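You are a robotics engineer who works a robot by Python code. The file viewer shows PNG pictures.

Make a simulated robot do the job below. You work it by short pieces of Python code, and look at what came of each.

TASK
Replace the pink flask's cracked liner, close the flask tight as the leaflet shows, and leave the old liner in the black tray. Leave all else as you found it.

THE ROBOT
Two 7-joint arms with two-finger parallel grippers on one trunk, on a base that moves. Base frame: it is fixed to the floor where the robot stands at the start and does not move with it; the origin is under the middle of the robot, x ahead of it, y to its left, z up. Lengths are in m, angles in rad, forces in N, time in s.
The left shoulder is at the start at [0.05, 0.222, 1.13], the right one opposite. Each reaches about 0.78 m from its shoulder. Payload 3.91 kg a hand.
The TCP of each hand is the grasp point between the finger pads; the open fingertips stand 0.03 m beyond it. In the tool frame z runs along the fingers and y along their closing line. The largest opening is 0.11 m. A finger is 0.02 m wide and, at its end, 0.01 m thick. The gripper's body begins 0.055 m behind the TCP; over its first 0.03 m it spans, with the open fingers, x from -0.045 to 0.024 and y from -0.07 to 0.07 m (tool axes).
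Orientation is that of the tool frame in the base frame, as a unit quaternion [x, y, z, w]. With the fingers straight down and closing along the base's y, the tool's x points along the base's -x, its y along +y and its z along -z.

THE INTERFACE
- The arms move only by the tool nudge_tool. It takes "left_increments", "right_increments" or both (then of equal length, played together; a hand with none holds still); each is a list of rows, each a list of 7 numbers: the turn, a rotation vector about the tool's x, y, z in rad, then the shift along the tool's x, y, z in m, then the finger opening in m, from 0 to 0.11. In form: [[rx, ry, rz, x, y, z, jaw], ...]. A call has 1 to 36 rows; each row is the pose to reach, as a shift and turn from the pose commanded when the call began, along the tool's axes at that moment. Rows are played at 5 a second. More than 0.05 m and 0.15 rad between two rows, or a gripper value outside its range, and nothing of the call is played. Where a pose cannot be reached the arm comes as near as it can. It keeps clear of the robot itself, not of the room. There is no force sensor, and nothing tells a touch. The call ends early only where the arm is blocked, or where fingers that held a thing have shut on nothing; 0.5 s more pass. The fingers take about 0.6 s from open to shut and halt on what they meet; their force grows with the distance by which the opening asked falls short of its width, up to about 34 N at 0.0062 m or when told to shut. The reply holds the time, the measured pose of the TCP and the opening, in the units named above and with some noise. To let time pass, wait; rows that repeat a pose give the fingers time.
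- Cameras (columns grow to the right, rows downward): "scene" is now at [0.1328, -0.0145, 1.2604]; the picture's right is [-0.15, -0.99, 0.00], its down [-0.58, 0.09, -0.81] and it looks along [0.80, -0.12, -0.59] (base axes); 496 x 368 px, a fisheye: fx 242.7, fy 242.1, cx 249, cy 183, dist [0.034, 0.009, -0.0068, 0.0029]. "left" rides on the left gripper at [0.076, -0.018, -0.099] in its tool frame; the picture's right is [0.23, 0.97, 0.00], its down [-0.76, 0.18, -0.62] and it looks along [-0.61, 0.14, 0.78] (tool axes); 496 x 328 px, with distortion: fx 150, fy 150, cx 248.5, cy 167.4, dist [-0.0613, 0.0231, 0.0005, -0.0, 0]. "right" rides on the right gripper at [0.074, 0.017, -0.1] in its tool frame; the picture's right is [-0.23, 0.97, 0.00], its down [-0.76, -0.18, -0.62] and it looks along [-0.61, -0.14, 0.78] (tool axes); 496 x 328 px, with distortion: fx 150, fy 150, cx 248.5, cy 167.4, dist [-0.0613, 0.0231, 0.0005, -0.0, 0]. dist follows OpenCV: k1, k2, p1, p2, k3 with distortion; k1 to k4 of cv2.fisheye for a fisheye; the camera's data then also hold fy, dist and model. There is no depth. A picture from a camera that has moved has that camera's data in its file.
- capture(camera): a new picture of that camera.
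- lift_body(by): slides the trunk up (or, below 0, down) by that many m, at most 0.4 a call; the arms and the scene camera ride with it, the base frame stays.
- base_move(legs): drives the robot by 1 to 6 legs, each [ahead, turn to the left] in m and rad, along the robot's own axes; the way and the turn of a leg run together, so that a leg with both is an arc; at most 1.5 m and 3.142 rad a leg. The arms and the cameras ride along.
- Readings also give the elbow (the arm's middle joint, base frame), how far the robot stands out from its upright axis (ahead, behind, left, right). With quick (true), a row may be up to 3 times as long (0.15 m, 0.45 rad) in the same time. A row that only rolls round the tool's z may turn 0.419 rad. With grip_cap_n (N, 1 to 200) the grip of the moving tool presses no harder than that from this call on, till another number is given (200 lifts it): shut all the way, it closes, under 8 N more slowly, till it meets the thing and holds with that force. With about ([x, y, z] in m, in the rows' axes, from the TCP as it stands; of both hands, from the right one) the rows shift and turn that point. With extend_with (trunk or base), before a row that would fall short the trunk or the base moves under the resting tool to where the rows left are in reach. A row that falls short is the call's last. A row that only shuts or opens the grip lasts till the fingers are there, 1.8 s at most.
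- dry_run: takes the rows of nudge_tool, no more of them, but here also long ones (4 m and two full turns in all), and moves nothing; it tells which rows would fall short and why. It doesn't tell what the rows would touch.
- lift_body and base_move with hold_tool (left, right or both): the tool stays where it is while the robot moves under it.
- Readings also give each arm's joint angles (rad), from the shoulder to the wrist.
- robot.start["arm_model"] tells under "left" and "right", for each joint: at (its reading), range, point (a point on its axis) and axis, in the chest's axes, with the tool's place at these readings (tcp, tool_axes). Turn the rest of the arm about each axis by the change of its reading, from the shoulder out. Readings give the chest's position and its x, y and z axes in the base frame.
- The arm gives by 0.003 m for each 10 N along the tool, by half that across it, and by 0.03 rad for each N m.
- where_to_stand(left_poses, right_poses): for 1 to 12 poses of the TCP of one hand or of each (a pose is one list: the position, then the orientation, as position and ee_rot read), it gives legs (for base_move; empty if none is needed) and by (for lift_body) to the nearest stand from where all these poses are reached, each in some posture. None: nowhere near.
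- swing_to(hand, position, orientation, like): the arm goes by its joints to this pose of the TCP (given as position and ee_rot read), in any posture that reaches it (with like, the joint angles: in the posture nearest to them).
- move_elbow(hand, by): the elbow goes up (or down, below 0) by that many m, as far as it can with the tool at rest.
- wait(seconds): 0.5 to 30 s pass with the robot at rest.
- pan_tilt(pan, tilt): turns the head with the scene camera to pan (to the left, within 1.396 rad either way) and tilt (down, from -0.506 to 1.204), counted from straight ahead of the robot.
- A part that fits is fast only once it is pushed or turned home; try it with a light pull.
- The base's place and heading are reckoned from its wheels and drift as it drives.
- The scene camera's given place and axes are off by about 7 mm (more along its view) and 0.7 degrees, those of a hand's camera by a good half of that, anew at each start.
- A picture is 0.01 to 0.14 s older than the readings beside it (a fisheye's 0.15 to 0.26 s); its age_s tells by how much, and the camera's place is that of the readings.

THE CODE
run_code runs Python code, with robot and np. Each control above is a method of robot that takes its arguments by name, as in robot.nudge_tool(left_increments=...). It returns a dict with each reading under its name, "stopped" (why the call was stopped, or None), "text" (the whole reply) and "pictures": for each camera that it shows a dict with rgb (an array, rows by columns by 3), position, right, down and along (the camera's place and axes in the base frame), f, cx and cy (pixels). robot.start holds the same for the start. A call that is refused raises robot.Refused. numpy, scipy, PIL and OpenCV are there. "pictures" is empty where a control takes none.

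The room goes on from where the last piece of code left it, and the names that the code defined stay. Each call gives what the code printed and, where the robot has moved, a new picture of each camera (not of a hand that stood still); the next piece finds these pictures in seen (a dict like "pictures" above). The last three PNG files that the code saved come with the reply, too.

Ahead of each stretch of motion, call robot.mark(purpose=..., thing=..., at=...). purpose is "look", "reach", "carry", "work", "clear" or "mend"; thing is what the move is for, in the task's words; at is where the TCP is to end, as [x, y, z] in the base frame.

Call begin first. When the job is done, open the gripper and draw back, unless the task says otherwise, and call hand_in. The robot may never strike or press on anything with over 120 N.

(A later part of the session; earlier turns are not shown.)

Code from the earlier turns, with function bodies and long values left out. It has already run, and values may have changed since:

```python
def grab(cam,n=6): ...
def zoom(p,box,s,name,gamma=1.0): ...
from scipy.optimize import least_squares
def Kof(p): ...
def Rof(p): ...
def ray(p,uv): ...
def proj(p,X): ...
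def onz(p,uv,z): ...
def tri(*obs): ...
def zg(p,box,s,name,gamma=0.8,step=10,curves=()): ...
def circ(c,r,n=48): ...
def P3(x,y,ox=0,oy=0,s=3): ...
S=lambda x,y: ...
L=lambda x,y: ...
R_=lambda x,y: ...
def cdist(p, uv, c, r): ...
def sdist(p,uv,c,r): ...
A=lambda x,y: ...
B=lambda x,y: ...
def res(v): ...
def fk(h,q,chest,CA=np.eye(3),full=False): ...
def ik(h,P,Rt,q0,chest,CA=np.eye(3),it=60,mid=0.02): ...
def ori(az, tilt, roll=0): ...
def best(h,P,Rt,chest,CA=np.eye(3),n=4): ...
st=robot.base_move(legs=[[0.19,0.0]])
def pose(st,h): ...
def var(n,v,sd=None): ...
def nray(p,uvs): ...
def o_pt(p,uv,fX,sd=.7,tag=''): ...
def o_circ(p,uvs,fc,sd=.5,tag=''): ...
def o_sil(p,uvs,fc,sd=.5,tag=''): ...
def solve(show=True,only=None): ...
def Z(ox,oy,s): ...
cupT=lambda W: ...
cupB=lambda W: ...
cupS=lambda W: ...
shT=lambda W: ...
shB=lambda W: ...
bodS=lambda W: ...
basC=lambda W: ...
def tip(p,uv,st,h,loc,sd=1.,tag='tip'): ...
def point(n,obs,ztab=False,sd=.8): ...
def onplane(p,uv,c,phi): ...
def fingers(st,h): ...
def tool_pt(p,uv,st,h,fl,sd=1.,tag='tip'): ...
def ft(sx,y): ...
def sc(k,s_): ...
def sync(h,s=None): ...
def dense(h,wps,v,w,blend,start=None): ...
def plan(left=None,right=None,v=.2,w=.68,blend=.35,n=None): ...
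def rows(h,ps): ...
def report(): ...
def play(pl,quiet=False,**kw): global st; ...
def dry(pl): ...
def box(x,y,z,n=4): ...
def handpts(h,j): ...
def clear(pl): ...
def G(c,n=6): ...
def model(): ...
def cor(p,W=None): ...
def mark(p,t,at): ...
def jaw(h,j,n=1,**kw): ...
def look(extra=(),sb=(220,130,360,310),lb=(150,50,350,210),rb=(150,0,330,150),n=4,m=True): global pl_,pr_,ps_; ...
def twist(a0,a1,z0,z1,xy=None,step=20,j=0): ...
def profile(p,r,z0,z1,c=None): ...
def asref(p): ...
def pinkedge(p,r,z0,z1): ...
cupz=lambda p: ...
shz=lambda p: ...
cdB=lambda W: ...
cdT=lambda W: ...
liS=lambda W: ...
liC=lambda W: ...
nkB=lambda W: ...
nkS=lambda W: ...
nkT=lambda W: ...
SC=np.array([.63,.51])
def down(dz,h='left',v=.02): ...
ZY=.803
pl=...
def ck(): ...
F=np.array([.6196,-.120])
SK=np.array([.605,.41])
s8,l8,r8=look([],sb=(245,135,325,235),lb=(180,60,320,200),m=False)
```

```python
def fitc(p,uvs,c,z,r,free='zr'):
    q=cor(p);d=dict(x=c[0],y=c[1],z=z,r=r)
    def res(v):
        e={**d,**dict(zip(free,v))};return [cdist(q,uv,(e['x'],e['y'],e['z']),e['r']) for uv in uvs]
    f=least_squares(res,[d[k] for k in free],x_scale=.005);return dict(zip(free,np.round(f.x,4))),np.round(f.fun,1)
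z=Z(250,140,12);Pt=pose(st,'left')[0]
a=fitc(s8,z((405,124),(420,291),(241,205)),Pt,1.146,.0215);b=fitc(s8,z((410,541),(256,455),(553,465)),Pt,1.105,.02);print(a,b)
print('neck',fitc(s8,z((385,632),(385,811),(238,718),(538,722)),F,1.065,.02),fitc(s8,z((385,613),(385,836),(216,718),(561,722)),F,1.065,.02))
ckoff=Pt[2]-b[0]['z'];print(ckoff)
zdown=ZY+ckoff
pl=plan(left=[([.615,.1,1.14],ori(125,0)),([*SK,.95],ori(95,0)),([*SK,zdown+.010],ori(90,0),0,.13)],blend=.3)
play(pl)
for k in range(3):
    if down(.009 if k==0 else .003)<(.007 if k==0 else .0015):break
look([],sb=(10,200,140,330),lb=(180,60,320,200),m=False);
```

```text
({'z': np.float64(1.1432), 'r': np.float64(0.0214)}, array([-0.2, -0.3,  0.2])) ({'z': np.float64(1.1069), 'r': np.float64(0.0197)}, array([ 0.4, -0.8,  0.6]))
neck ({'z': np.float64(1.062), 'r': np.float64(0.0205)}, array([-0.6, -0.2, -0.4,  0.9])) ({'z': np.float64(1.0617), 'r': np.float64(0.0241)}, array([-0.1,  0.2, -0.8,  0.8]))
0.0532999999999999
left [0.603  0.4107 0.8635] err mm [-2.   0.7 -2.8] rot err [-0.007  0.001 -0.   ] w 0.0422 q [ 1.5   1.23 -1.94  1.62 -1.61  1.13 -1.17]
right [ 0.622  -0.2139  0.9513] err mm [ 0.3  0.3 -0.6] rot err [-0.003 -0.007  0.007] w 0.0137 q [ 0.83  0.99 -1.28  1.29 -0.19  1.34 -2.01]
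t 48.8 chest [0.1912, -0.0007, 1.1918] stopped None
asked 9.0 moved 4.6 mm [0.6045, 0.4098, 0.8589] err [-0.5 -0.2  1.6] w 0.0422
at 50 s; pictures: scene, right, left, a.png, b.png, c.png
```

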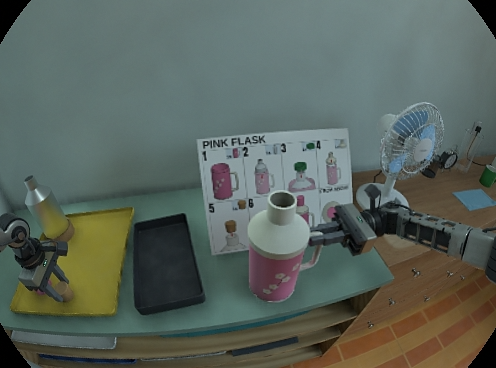

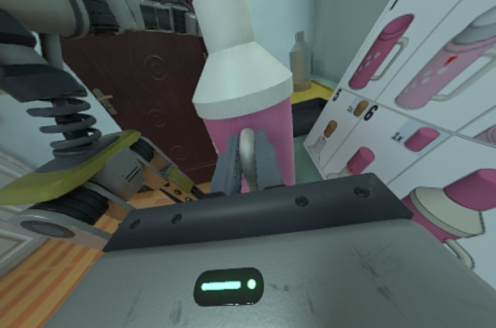

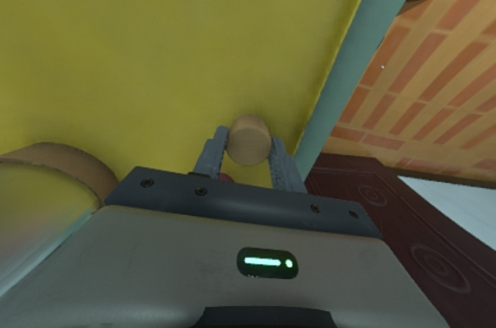

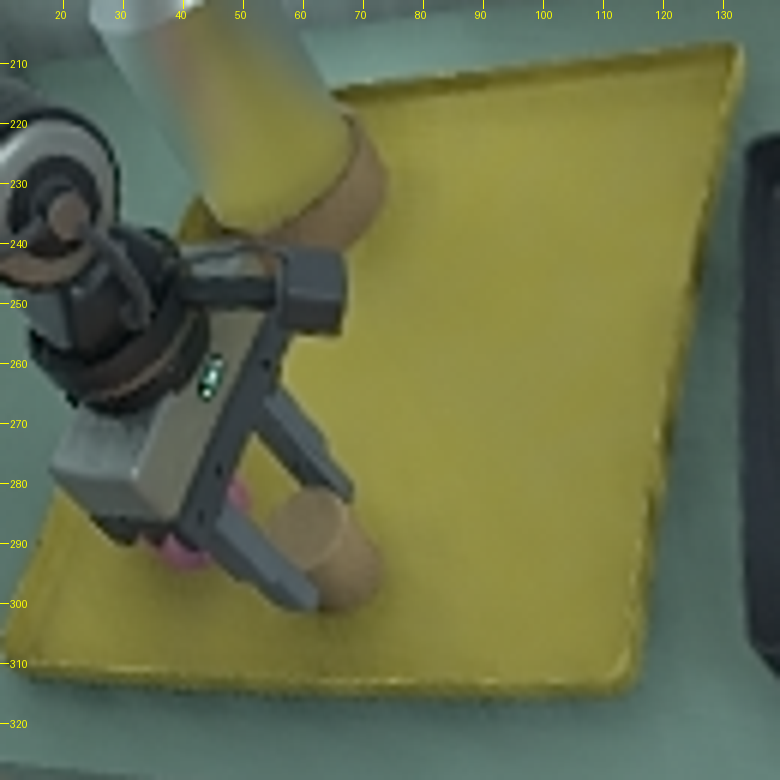

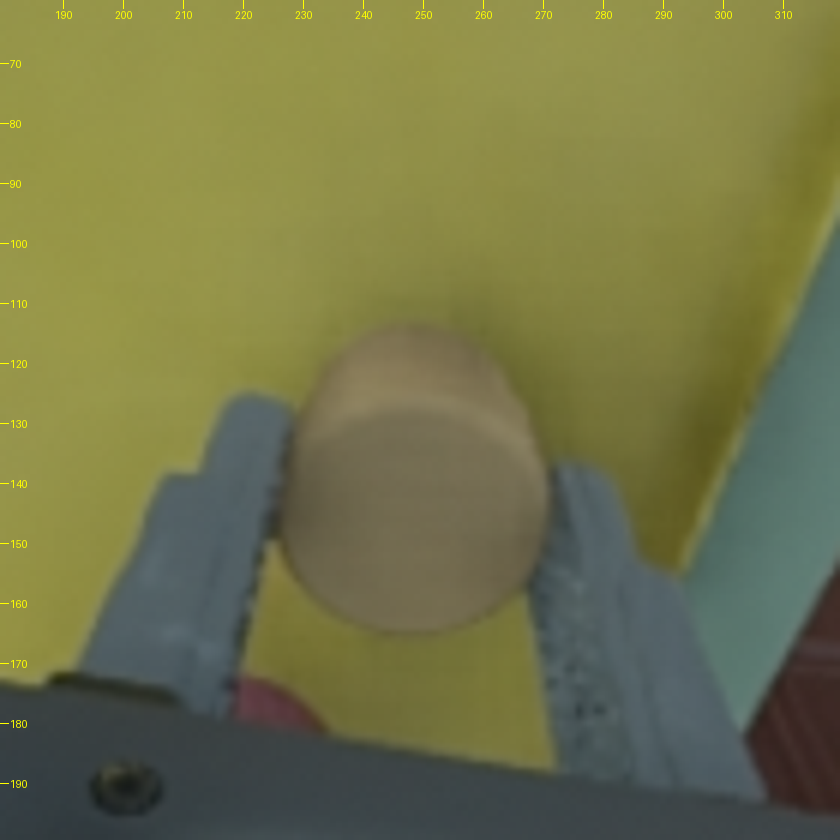

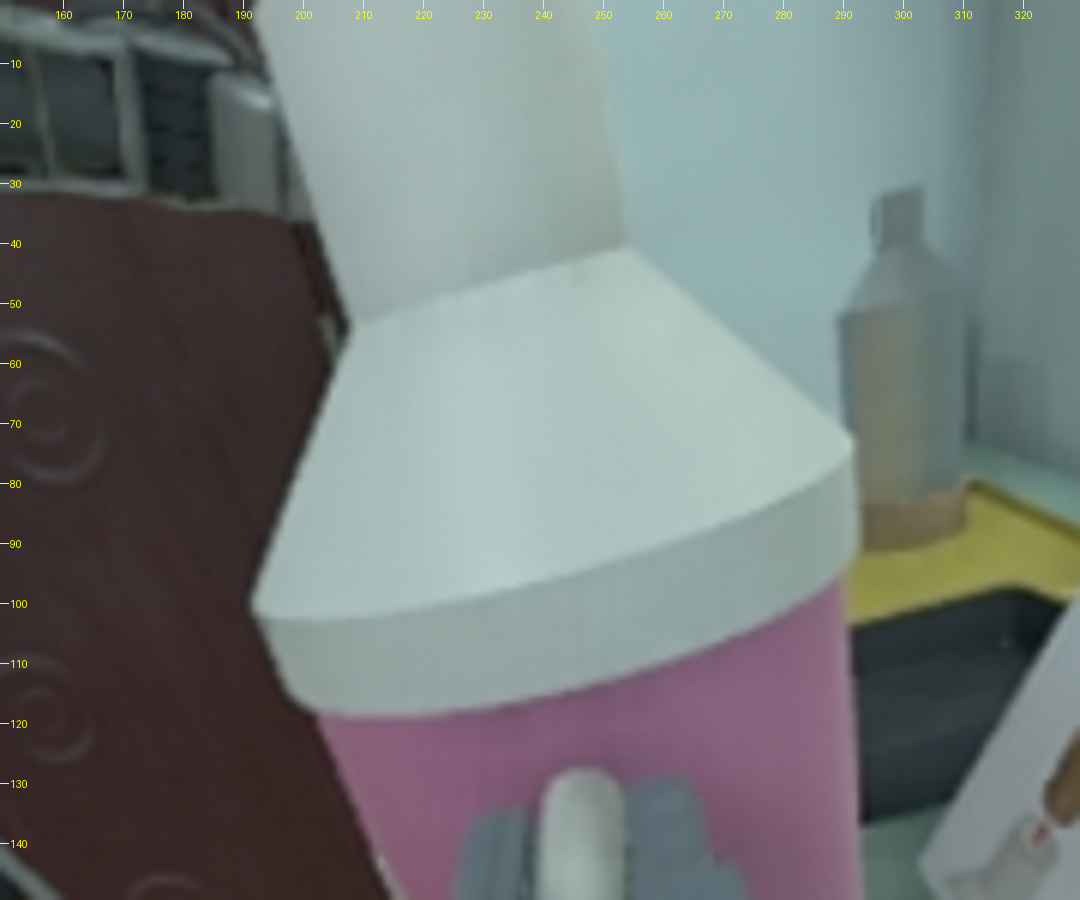

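```python
corkAt=pose(st,'left')
mark('clear',"flask's cork",[*SK,.93])
jaw('left',.062,quiet=True);lck2=G('l',4);stck=st
mark('reach',"flask's shoulder",[*F,1.061])
pl=plan(left=[([*SK,.94],ori(85,0),.065,.16),([.615,.10,1.13],ori(5,0),.07),([*F,1.135],ori(-48,0),.072),([*F,1.06],ori(-55,0),.07,.09)],blend=.3)
play(pl)
jaw('left',0,grip_cap_n=200);shGrip=pose(st,'left');rsh0=G('r',4);print(shz(rsh0))
mark('work',"flask's shoulder",[*F,1.062])
play({'left':twist(-55,5,1.06,1.061,step=7)})
look([],sb=(230,150,350,310),lb=(170,50,330,200));print(shz(pr_))
```

```text
left [ 0.6212 -0.1197  1.0622] err mm [1.6 0.3 2.2] rot err [-0.004  0.005  0.004] w 0.0713 q [ 1.73 -0.16 -1.58  1.14 -1.41  1.6  -2.79]
right [ 0.6221 -0.2138  0.9513] err mm [ 0.4  0.4 -0.6] rot err [-0.003 -0.007  0.003] w 0.0137 q [ 0.83  0.99 -1.28  1.28 -0.19  1.34 -2.01]
t 55.8 chest [0.1899, -0.0015, 1.1939] stopped None
left [ 0.6207 -0.1202  1.0624] err mm [ 1.1 -0.2  2.4] rot err [-0.009  0.005  0.001] w 0.0478 q [ 1.72 -0.16 -1.58  1.15 -1.41  1.6  -2.79]
right [ 0.6235 -0.2135  0.9529] err mm [1.8 0.7 1. ] rot err [-0.003 -0.003 -0.001] w 0.0137 q [ 0.83  0.99 -1.28  1.29 -0.18  1.33 -2.01]
t 56.7 chest [0.1898, -0.0016, 1.1939] stopped None
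[0.9764]
left [ 0.6193 -0.1197  1.0618] err mm [-0.3  0.3  0.8] rot err [-0.004 -0.    -0.003] w 0.0478 q [ 1.77 -0.16 -1.64  1.15 -1.35  1.56 -1.75]
right [ 0.6233 -0.2138  0.9525] err mm [1.6 0.4 0.6] rot err [-0.001 -0.005  0.003] w 0.0137 q [ 0.83  0.99 -1.28  1.28 -0.18  1.34 -2.01]
t 59.0 chest [0.19, -0.0022, 1.1933] stopped None
[0.977]
at 59 s; pictures: scene, right, left, a.png, b.png, c.png
```

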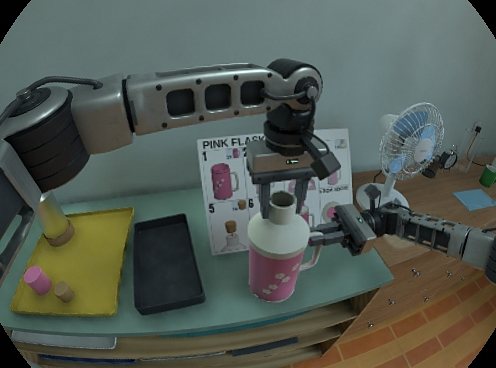

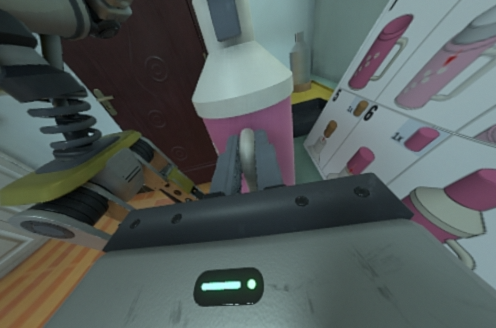

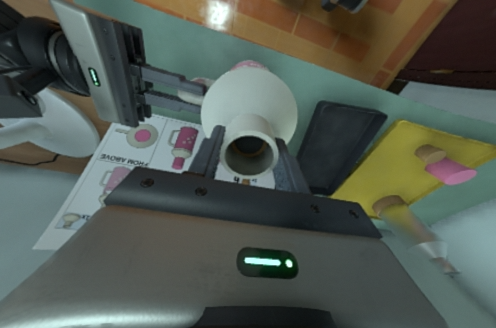

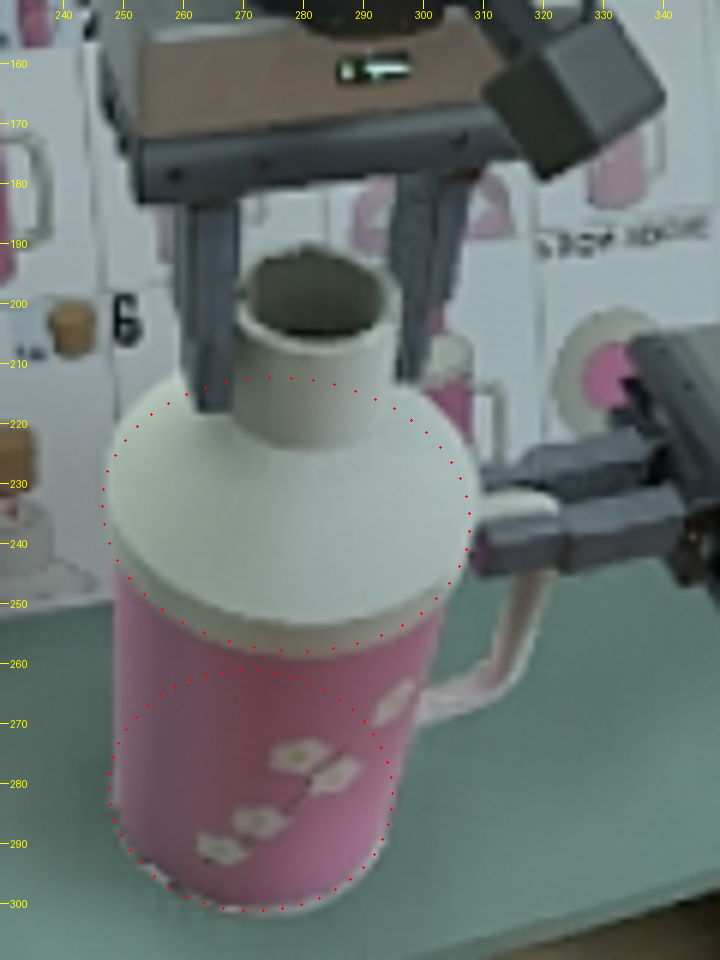

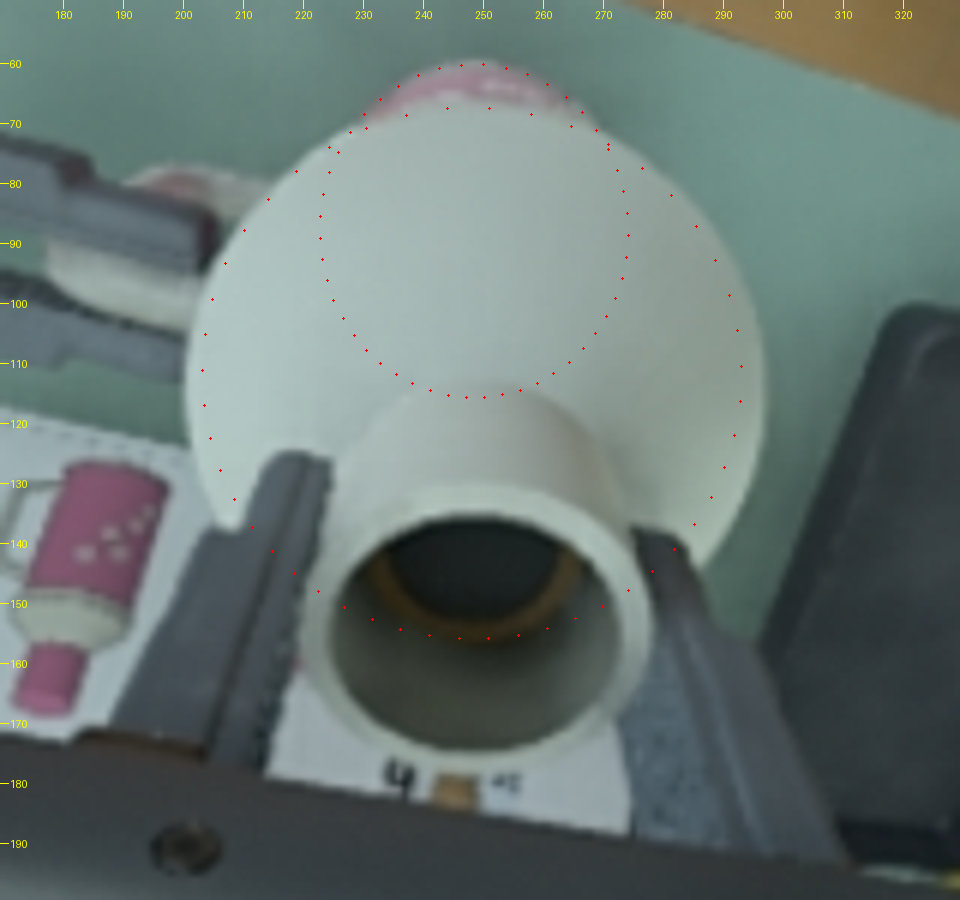

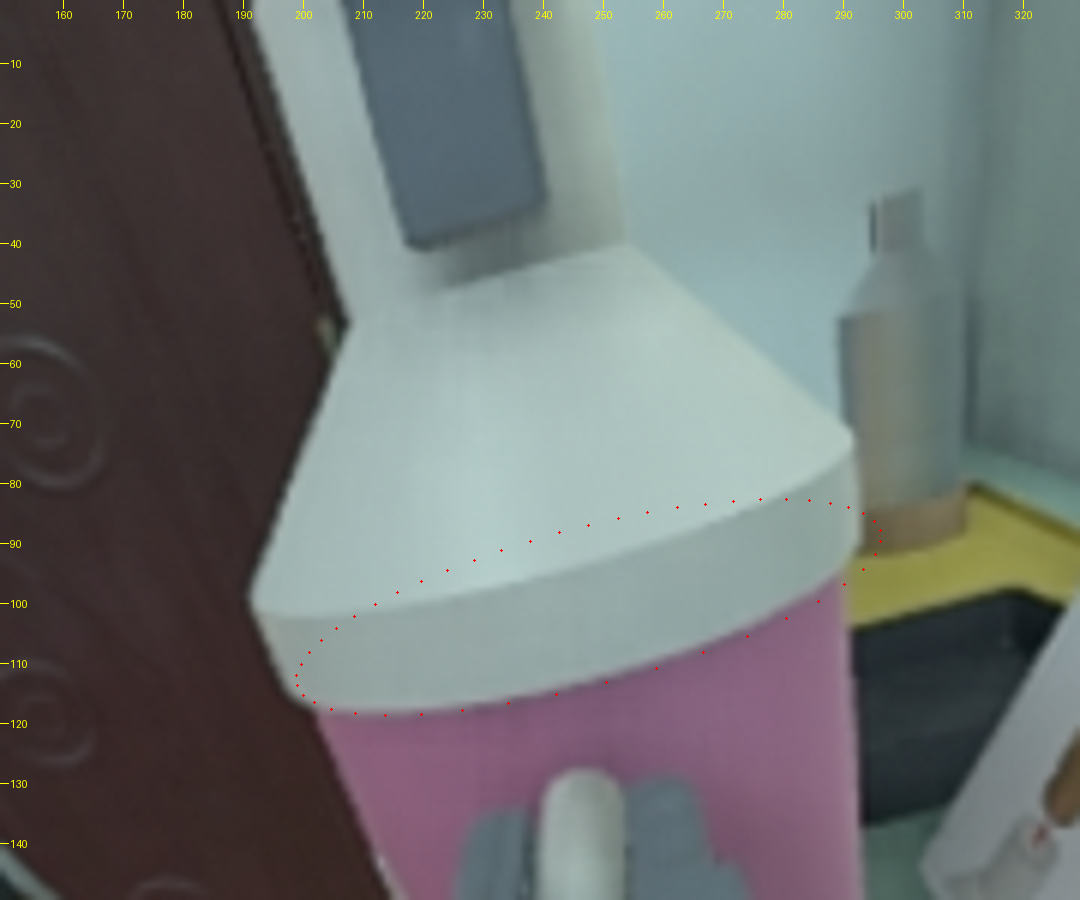

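```python
mark('work',"flask's shoulder",[*F,1.072])
play({'left':twist(5,265,1.061,1.0655,step=20)});p=G('r',3);print(shz(p))
if len(shz(p)) and shz(p)[0]<.982:
    jaw('left',.064,quiet=True)
    play({'left':twist(265,-55,1.0655,1.064,step=22,j=.064)},quiet=True)
    jaw('left',0);p=G('r',3);print(shz(p));shoff=st['left_position'][2]-shz(p)[0]
    play({'left':twist(-55,200,1.064,1.0705,step=20)});p=G('r',3);print(shz(p))
look([],sb=(230,150,350,310),lb=(170,50,330,200));
```

```text
left [ 0.6185 -0.1219  1.0648] err mm [-1.1 -1.9 -0.7] rot err [-0.003  0.006 -0.002] w 0.0478 q [ 2.06 -0.24 -2.04  1.14 -0.87  1.31  2.65]
right [ 0.6237 -0.2138  0.9528] err mm [2.  0.4 0.9] rot err [-0.004 -0.006  0.002] w 0.0137 q [ 0.83  0.99 -1.28  1.29 -0.18  1.33 -2.01]
t 62.2 chest [0.1902, -0.0024, 1.193] stopped None
[0.9796]
left [ 0.6194 -0.1196  1.0644] err mm [-0.2  0.4  0.4] rot err [-0.006  0.005 -0.003] w 0.048 q [ 1.73 -0.16 -1.57  1.15 -1.41  1.61 -2.79]
right [ 0.622  -0.215   0.9508] err mm [ 0.3 -0.8 -1.1] rot err [ 0.002 -0.004 -0.002] w 0.0137 q [ 0.83  0.99 -1.27  1.28 -0.18  1.34 -2.01]
t 67.4 chest [0.1899, -0.0022, 1.1934] stopped None
[0.9796]
left [ 0.6202 -0.1211  1.0679] err mm [ 0.6 -1.1 -2.6] rot err [0.005 0.009 0.001] w 0.048 q [ 1.96 -0.2  -1.88  1.13 -1.05  1.41  1.58]
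right [ 0.6227 -0.2128  0.9513] err mm [ 1.   1.4 -0.6] rot err [0.001 0.001 0.003] w 0.0137 q [ 0.83  0.99 -1.28  1.29 -0.18  1.34 -2.01]
t 70.6 chest [0.1904, -0.0024, 1.1933] stopped None
[0.9826]
at 71 s; pictures: scene, right, left, a.png, b.png, c.png
```

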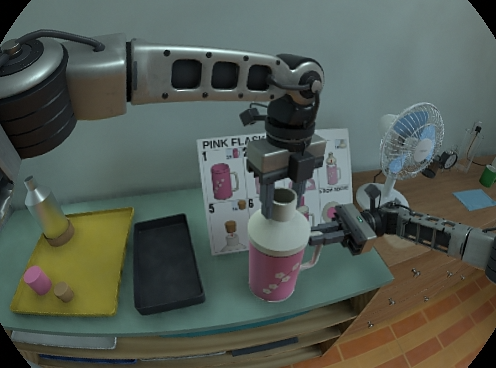

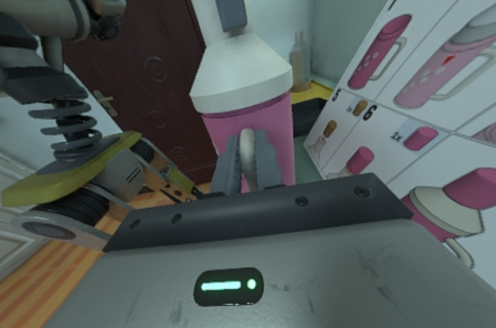

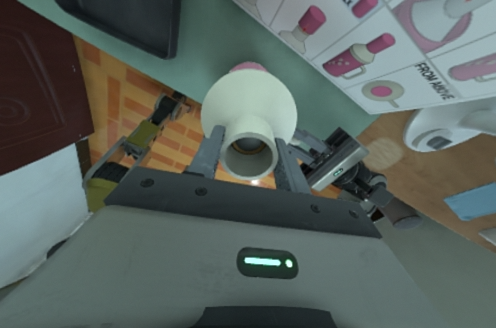

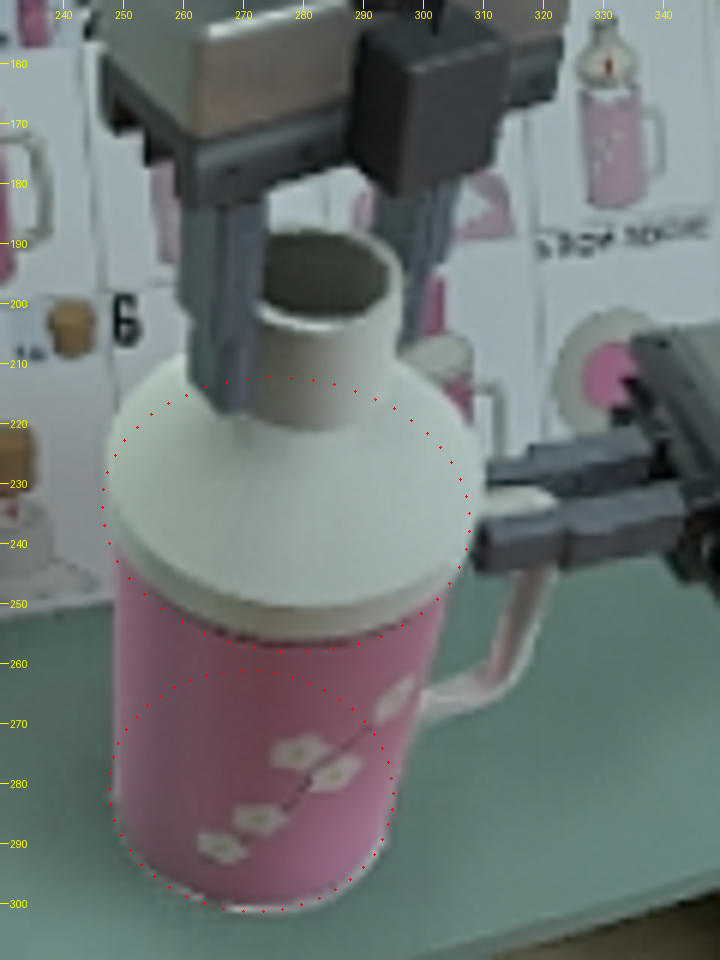

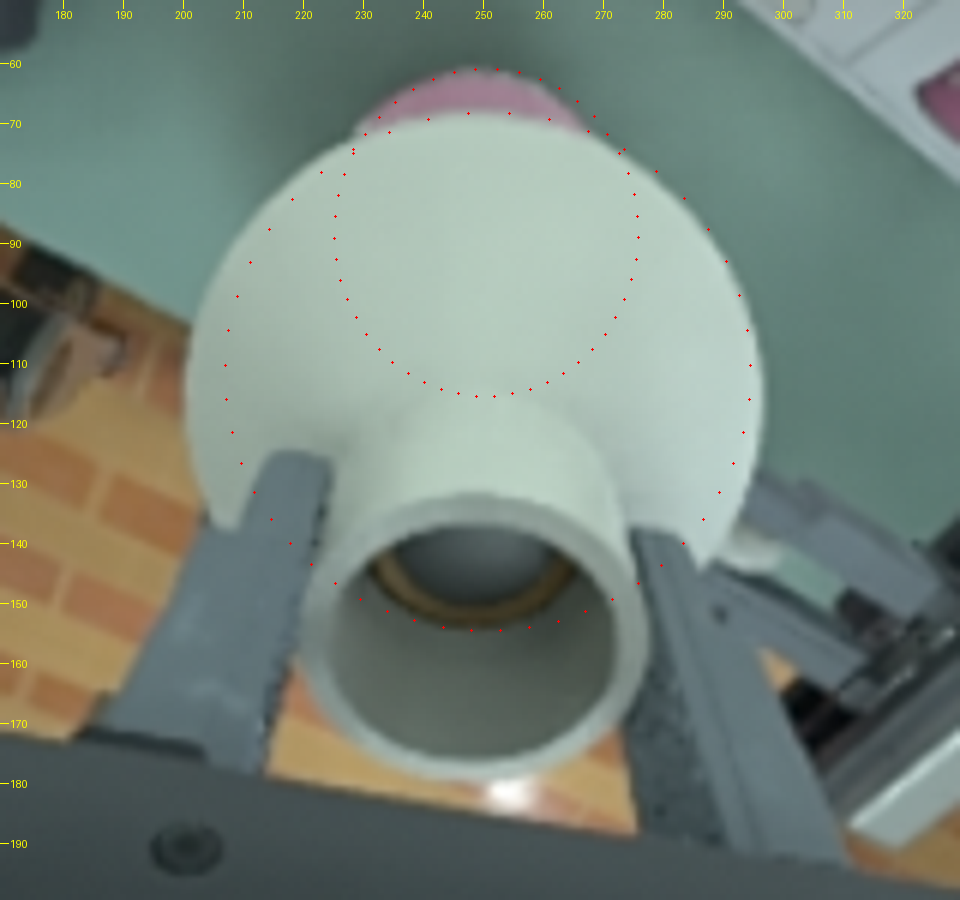

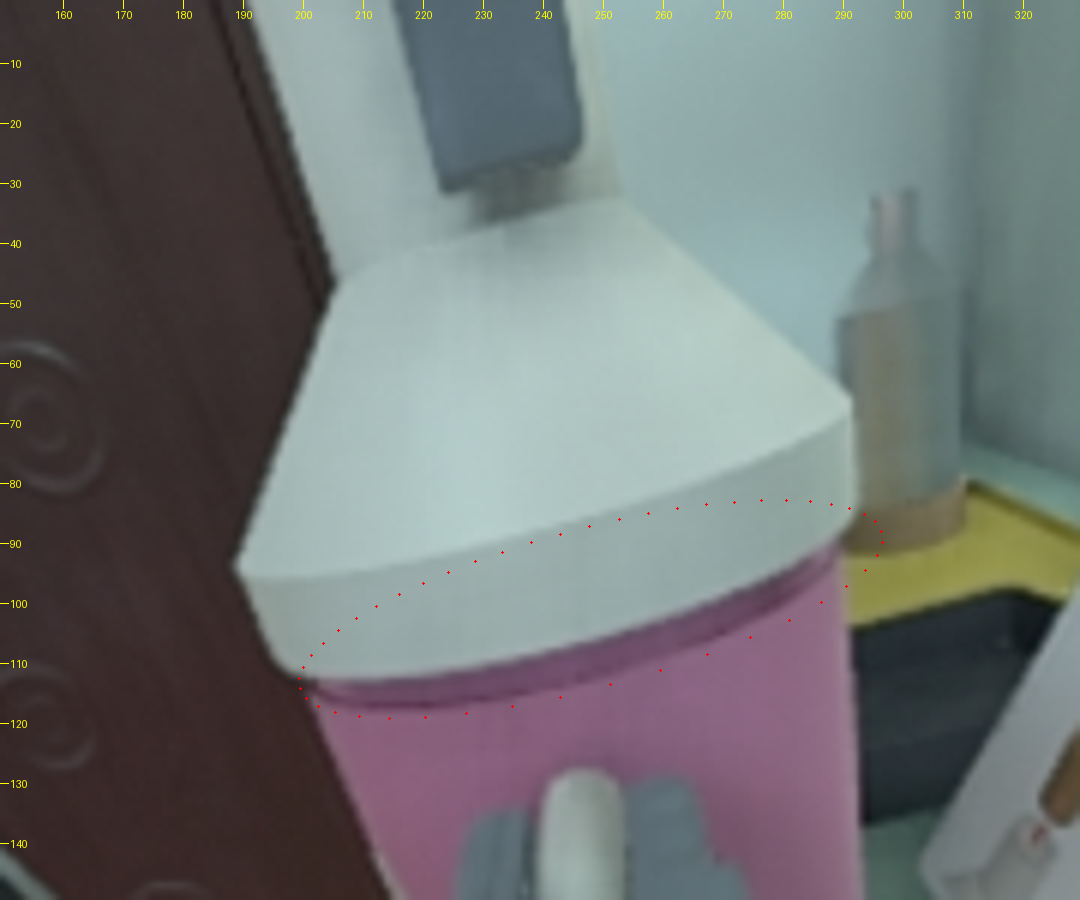

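```python
shz=lambda p:pinkedge(p,.058,.966,.992)
play({'left':twist(200,272,1.0705,1.072,step=20)});p=G('r',3);print(shz(p))
zg(cor(p),(150,0,330,150),5,'c.png')
```

```text
left [ 0.6204 -0.1206  1.0696] err mm [ 0.8 -0.6 -2.4] rot err [0.001 0.013 0.005] w 0.048 q [ 2.08 -0.24 -2.05  1.13 -0.84  1.32  2.76]
right [ 0.6228 -0.2137  0.9524] err mm [1.1 0.5 0.5] rot err [ 0.002 -0.002  0.004] w 0.0137 q [ 0.83  0.99 -1.27  1.29 -0.18  1.34 -2.  ]
t 72.0 chest [0.1907, -0.0015, 1.1915] stopped None
[0.9834]
at 72 s; pictures: scene, right, left, c.png
```

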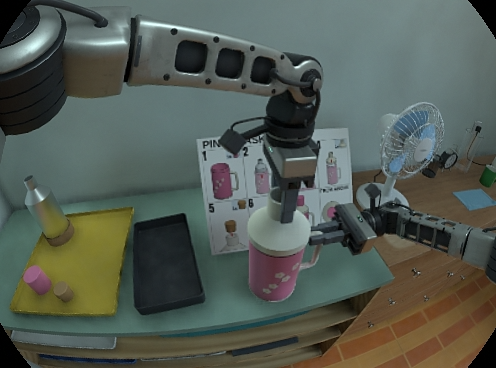

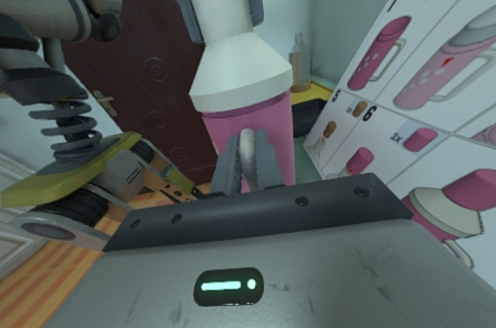

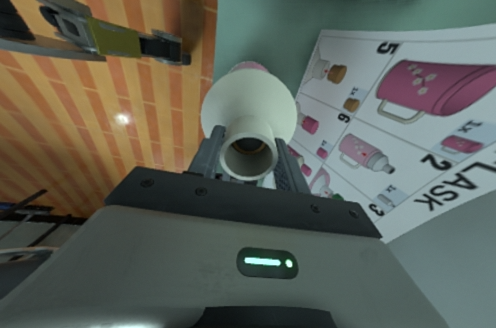

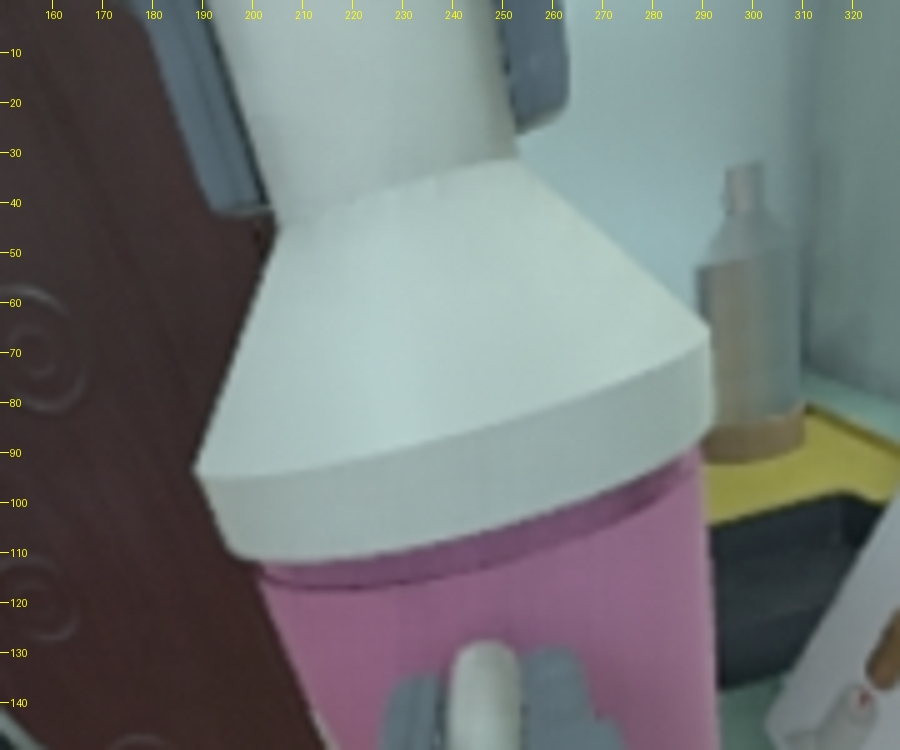

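```python
jaw('left',.064,quiet=True)
play({'left':twist(272,40,1.072,1.069,step=22,j=.064)},quiet=True)
jaw('left',0);p=G('r',3);print(shz(p));shoff=st['left_position'][2]-shz(p)[-1]
play({'left':twist(40,165,1.069,1.0735,step=20)});p=G('r',3);print(shz(p),shoff)
zg(cor(p),(150,0,330,150),5,'c.png')
```

```text
left [ 0.6192 -0.1196  1.0697] err mm [-0.4  0.4  0.7] rot err [-0.002  0.006 -0.002] w 0.0482 q [ 1.8  -0.16 -1.65  1.14 -1.31  1.56 -1.15]
right [ 0.6231 -0.2144  0.9517] err mm [ 1.4 -0.2 -0.2] rot err [-0.002 -0.006  0.004] w 0.0137 q [ 0.83  0.99 -1.27  1.29 -0.18  1.34 -2.01]
t 76.5 chest [0.1897, -0.0013, 1.1928] stopped None
[0.9834]
left [ 0.62   -0.1195  1.0736] err mm [0.4 0.5 0.1] rot err [-0.008 -0.001  0.003] w 0.0482 q [ 1.93 -0.18 -1.81  1.15 -1.12  1.45  1.  ]
right [ 0.623  -0.2144  0.9517] err mm [ 1.3 -0.2 -0.2] rot err [-0.002 -0.004  0.002] w 0.0137 q [ 0.83  0.99 -1.28  1.29 -0.18  1.34 -2.01]
t 78.5 chest [0.1901, -0.0018, 1.1919] stopped None
[0.9878] 0.08630000000000204
at 79 s; pictures: scene, right, left, c.png
```

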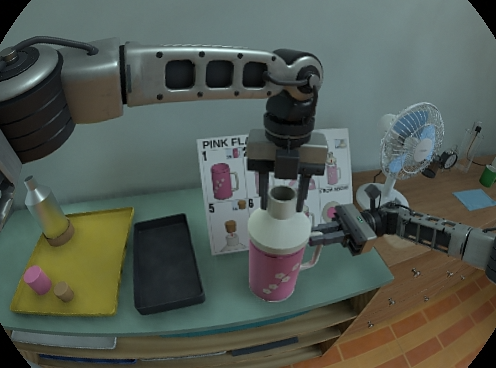

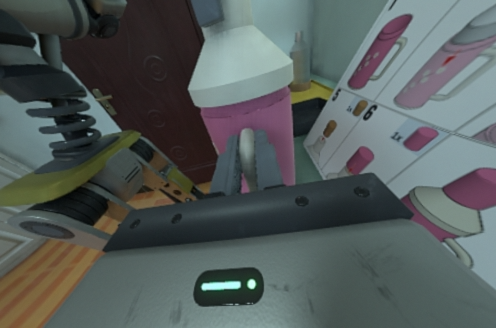

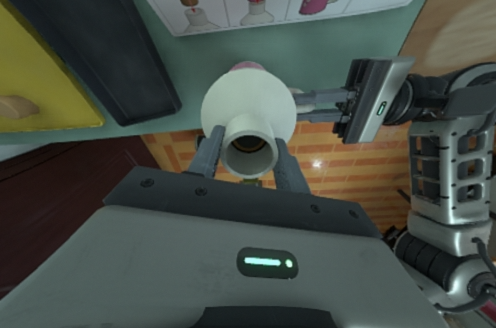

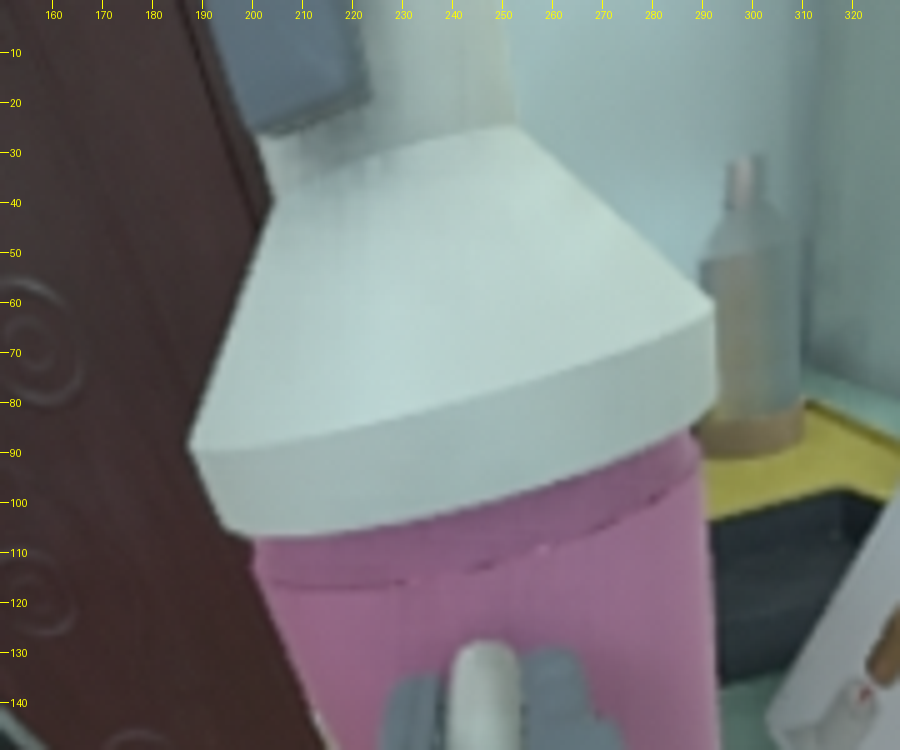

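```python
SS=np.array([.725,.35])
mark('carry',"flask's shoulder",[*SS,ZY+.086])
play(plan(left=[([*F,1.165],ori(165,0))],v=.07))
look([],sb=(230,140,350,310),lb=(170,50,330,200));
```

```text
left [ 0.619  -0.1182  1.1661] err mm [-0.6  1.8  1.1] rot err [-0.008 -0.001  0.003] w 0.0482 q [ 2.06 -0.2  -1.71  0.99 -1.04  1.64  0.92]
right [ 0.6231 -0.2143  0.9517] err mm [ 1.4 -0.1 -0.2] rot err [-0.004 -0.006  0.002] w 0.0137 q [ 0.83  0.99 -1.28  1.29 -0.18  1.34 -2.01]
t 80.5 chest [0.1901, -0.0017, 1.1919] stopped None
at 81 s; pictures: scene, right, left, a.png, b.png, c.png
```

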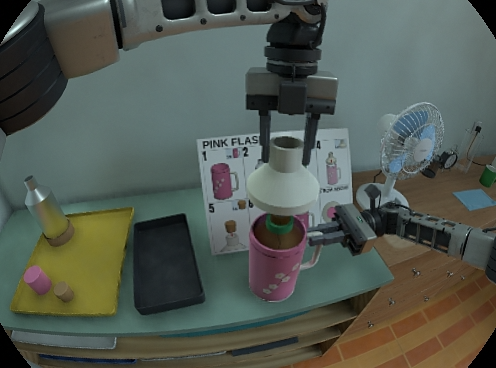

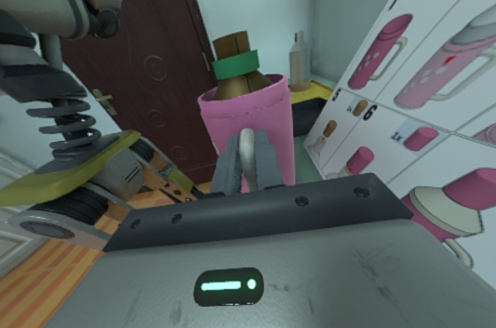

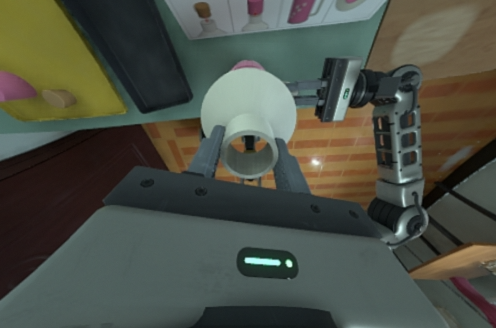

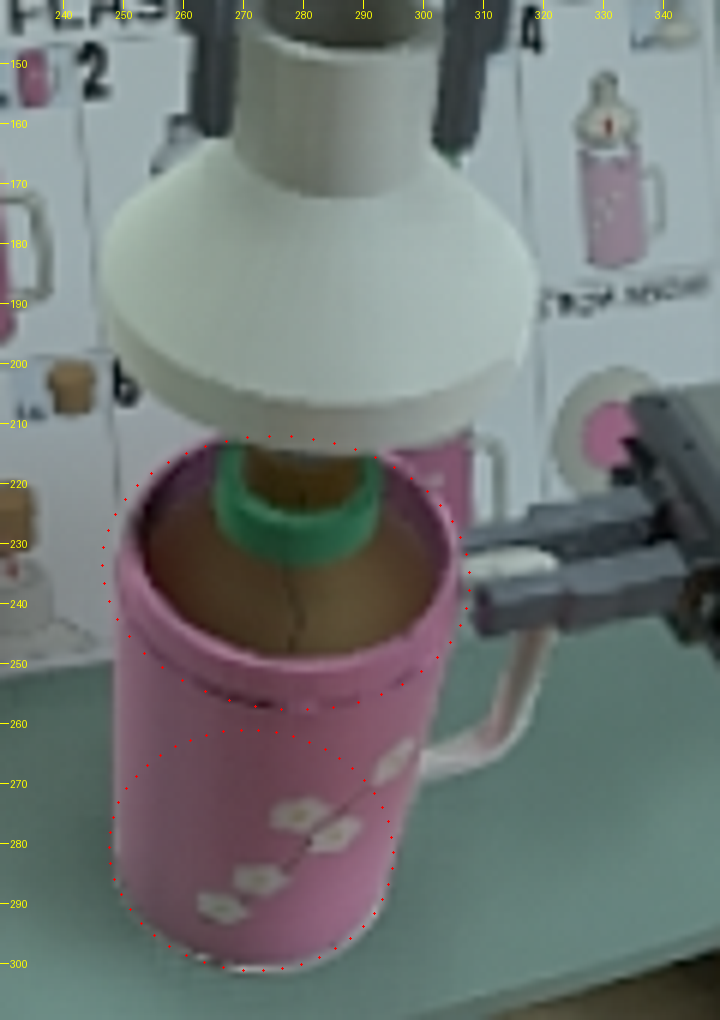

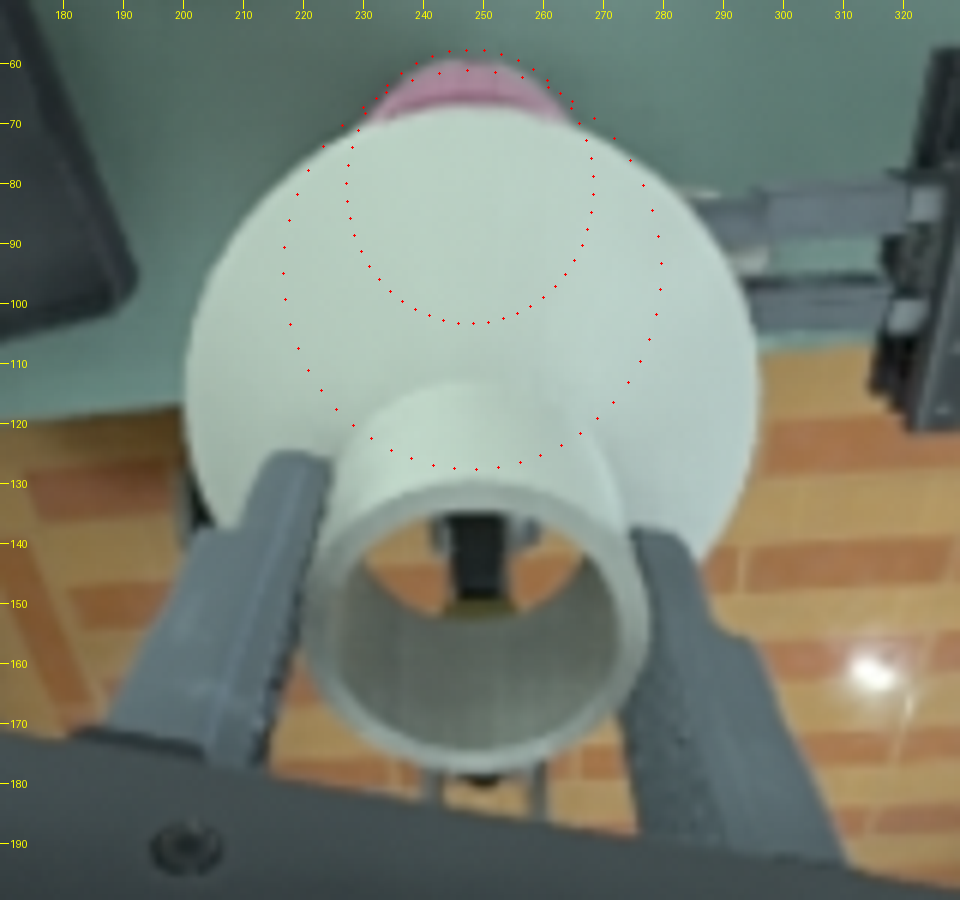

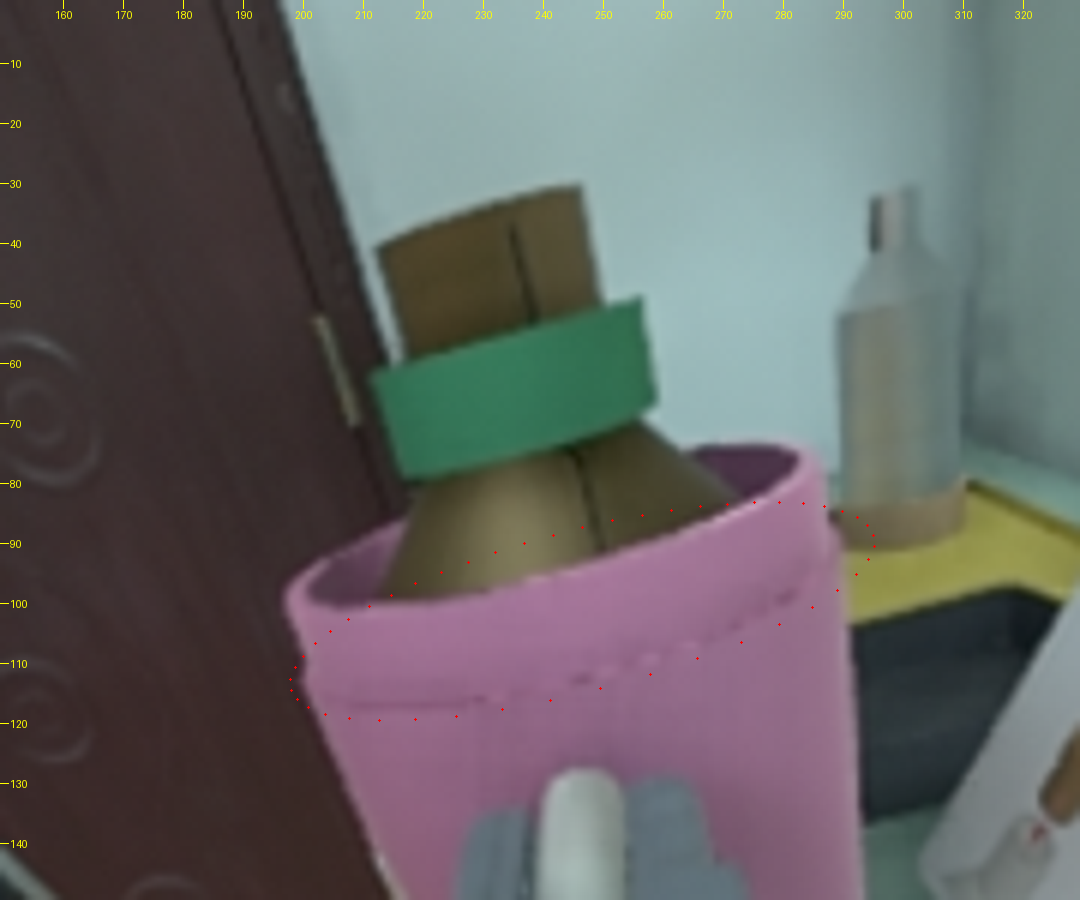

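```python
zdown=ZY+.086
pl=plan(left=[([.65,.08,1.15],ori(168,0)),([*SS,.98],ori(175,0)),([*SS,zdown+.012],ori(175,0),0,.13)],blend=.3)
play(pl)
for k in range(3):
    if down(.010 if k==0 else .003)<(.008 if k==0 else .0015):break
s9,l9,r9=look([],sb=(10,200,140,330),lb=(130,20,370,200),m=False,n=8);st9=st
zg(cor(s9),(240,195,315,265),14,'a.png',step=5)
zg(cor(r9),(190,20,300,125),10,'c.png',step=5)
```

```text
left [0.724  0.3491 0.8968] err mm [-1.  -0.9 -4.2] rot err [-0.004  0.002 -0.001] w 0.0482 q [ 1.61  0.79 -2.03  1.17 -1.36  1.19  0.25]
right [ 0.6231 -0.2144  0.9517] err mm [ 1.4 -0.2 -0.2] rot err [-0.003 -0.005  0.005] w 0.0137 q [ 0.83  0.99 -1.28  1.28 -0.18  1.34 -2.01]
t 84.5 chest [0.1901, -0.0017, 1.1924] stopped None
asked 10.0 moved 5.6 mm [0.724, 0.3485, 0.8912] err [-1.  -1.5  0.2] w 0.0482
at 85 s; pictures: scene, right, left, b.png, a.png, c.png
```

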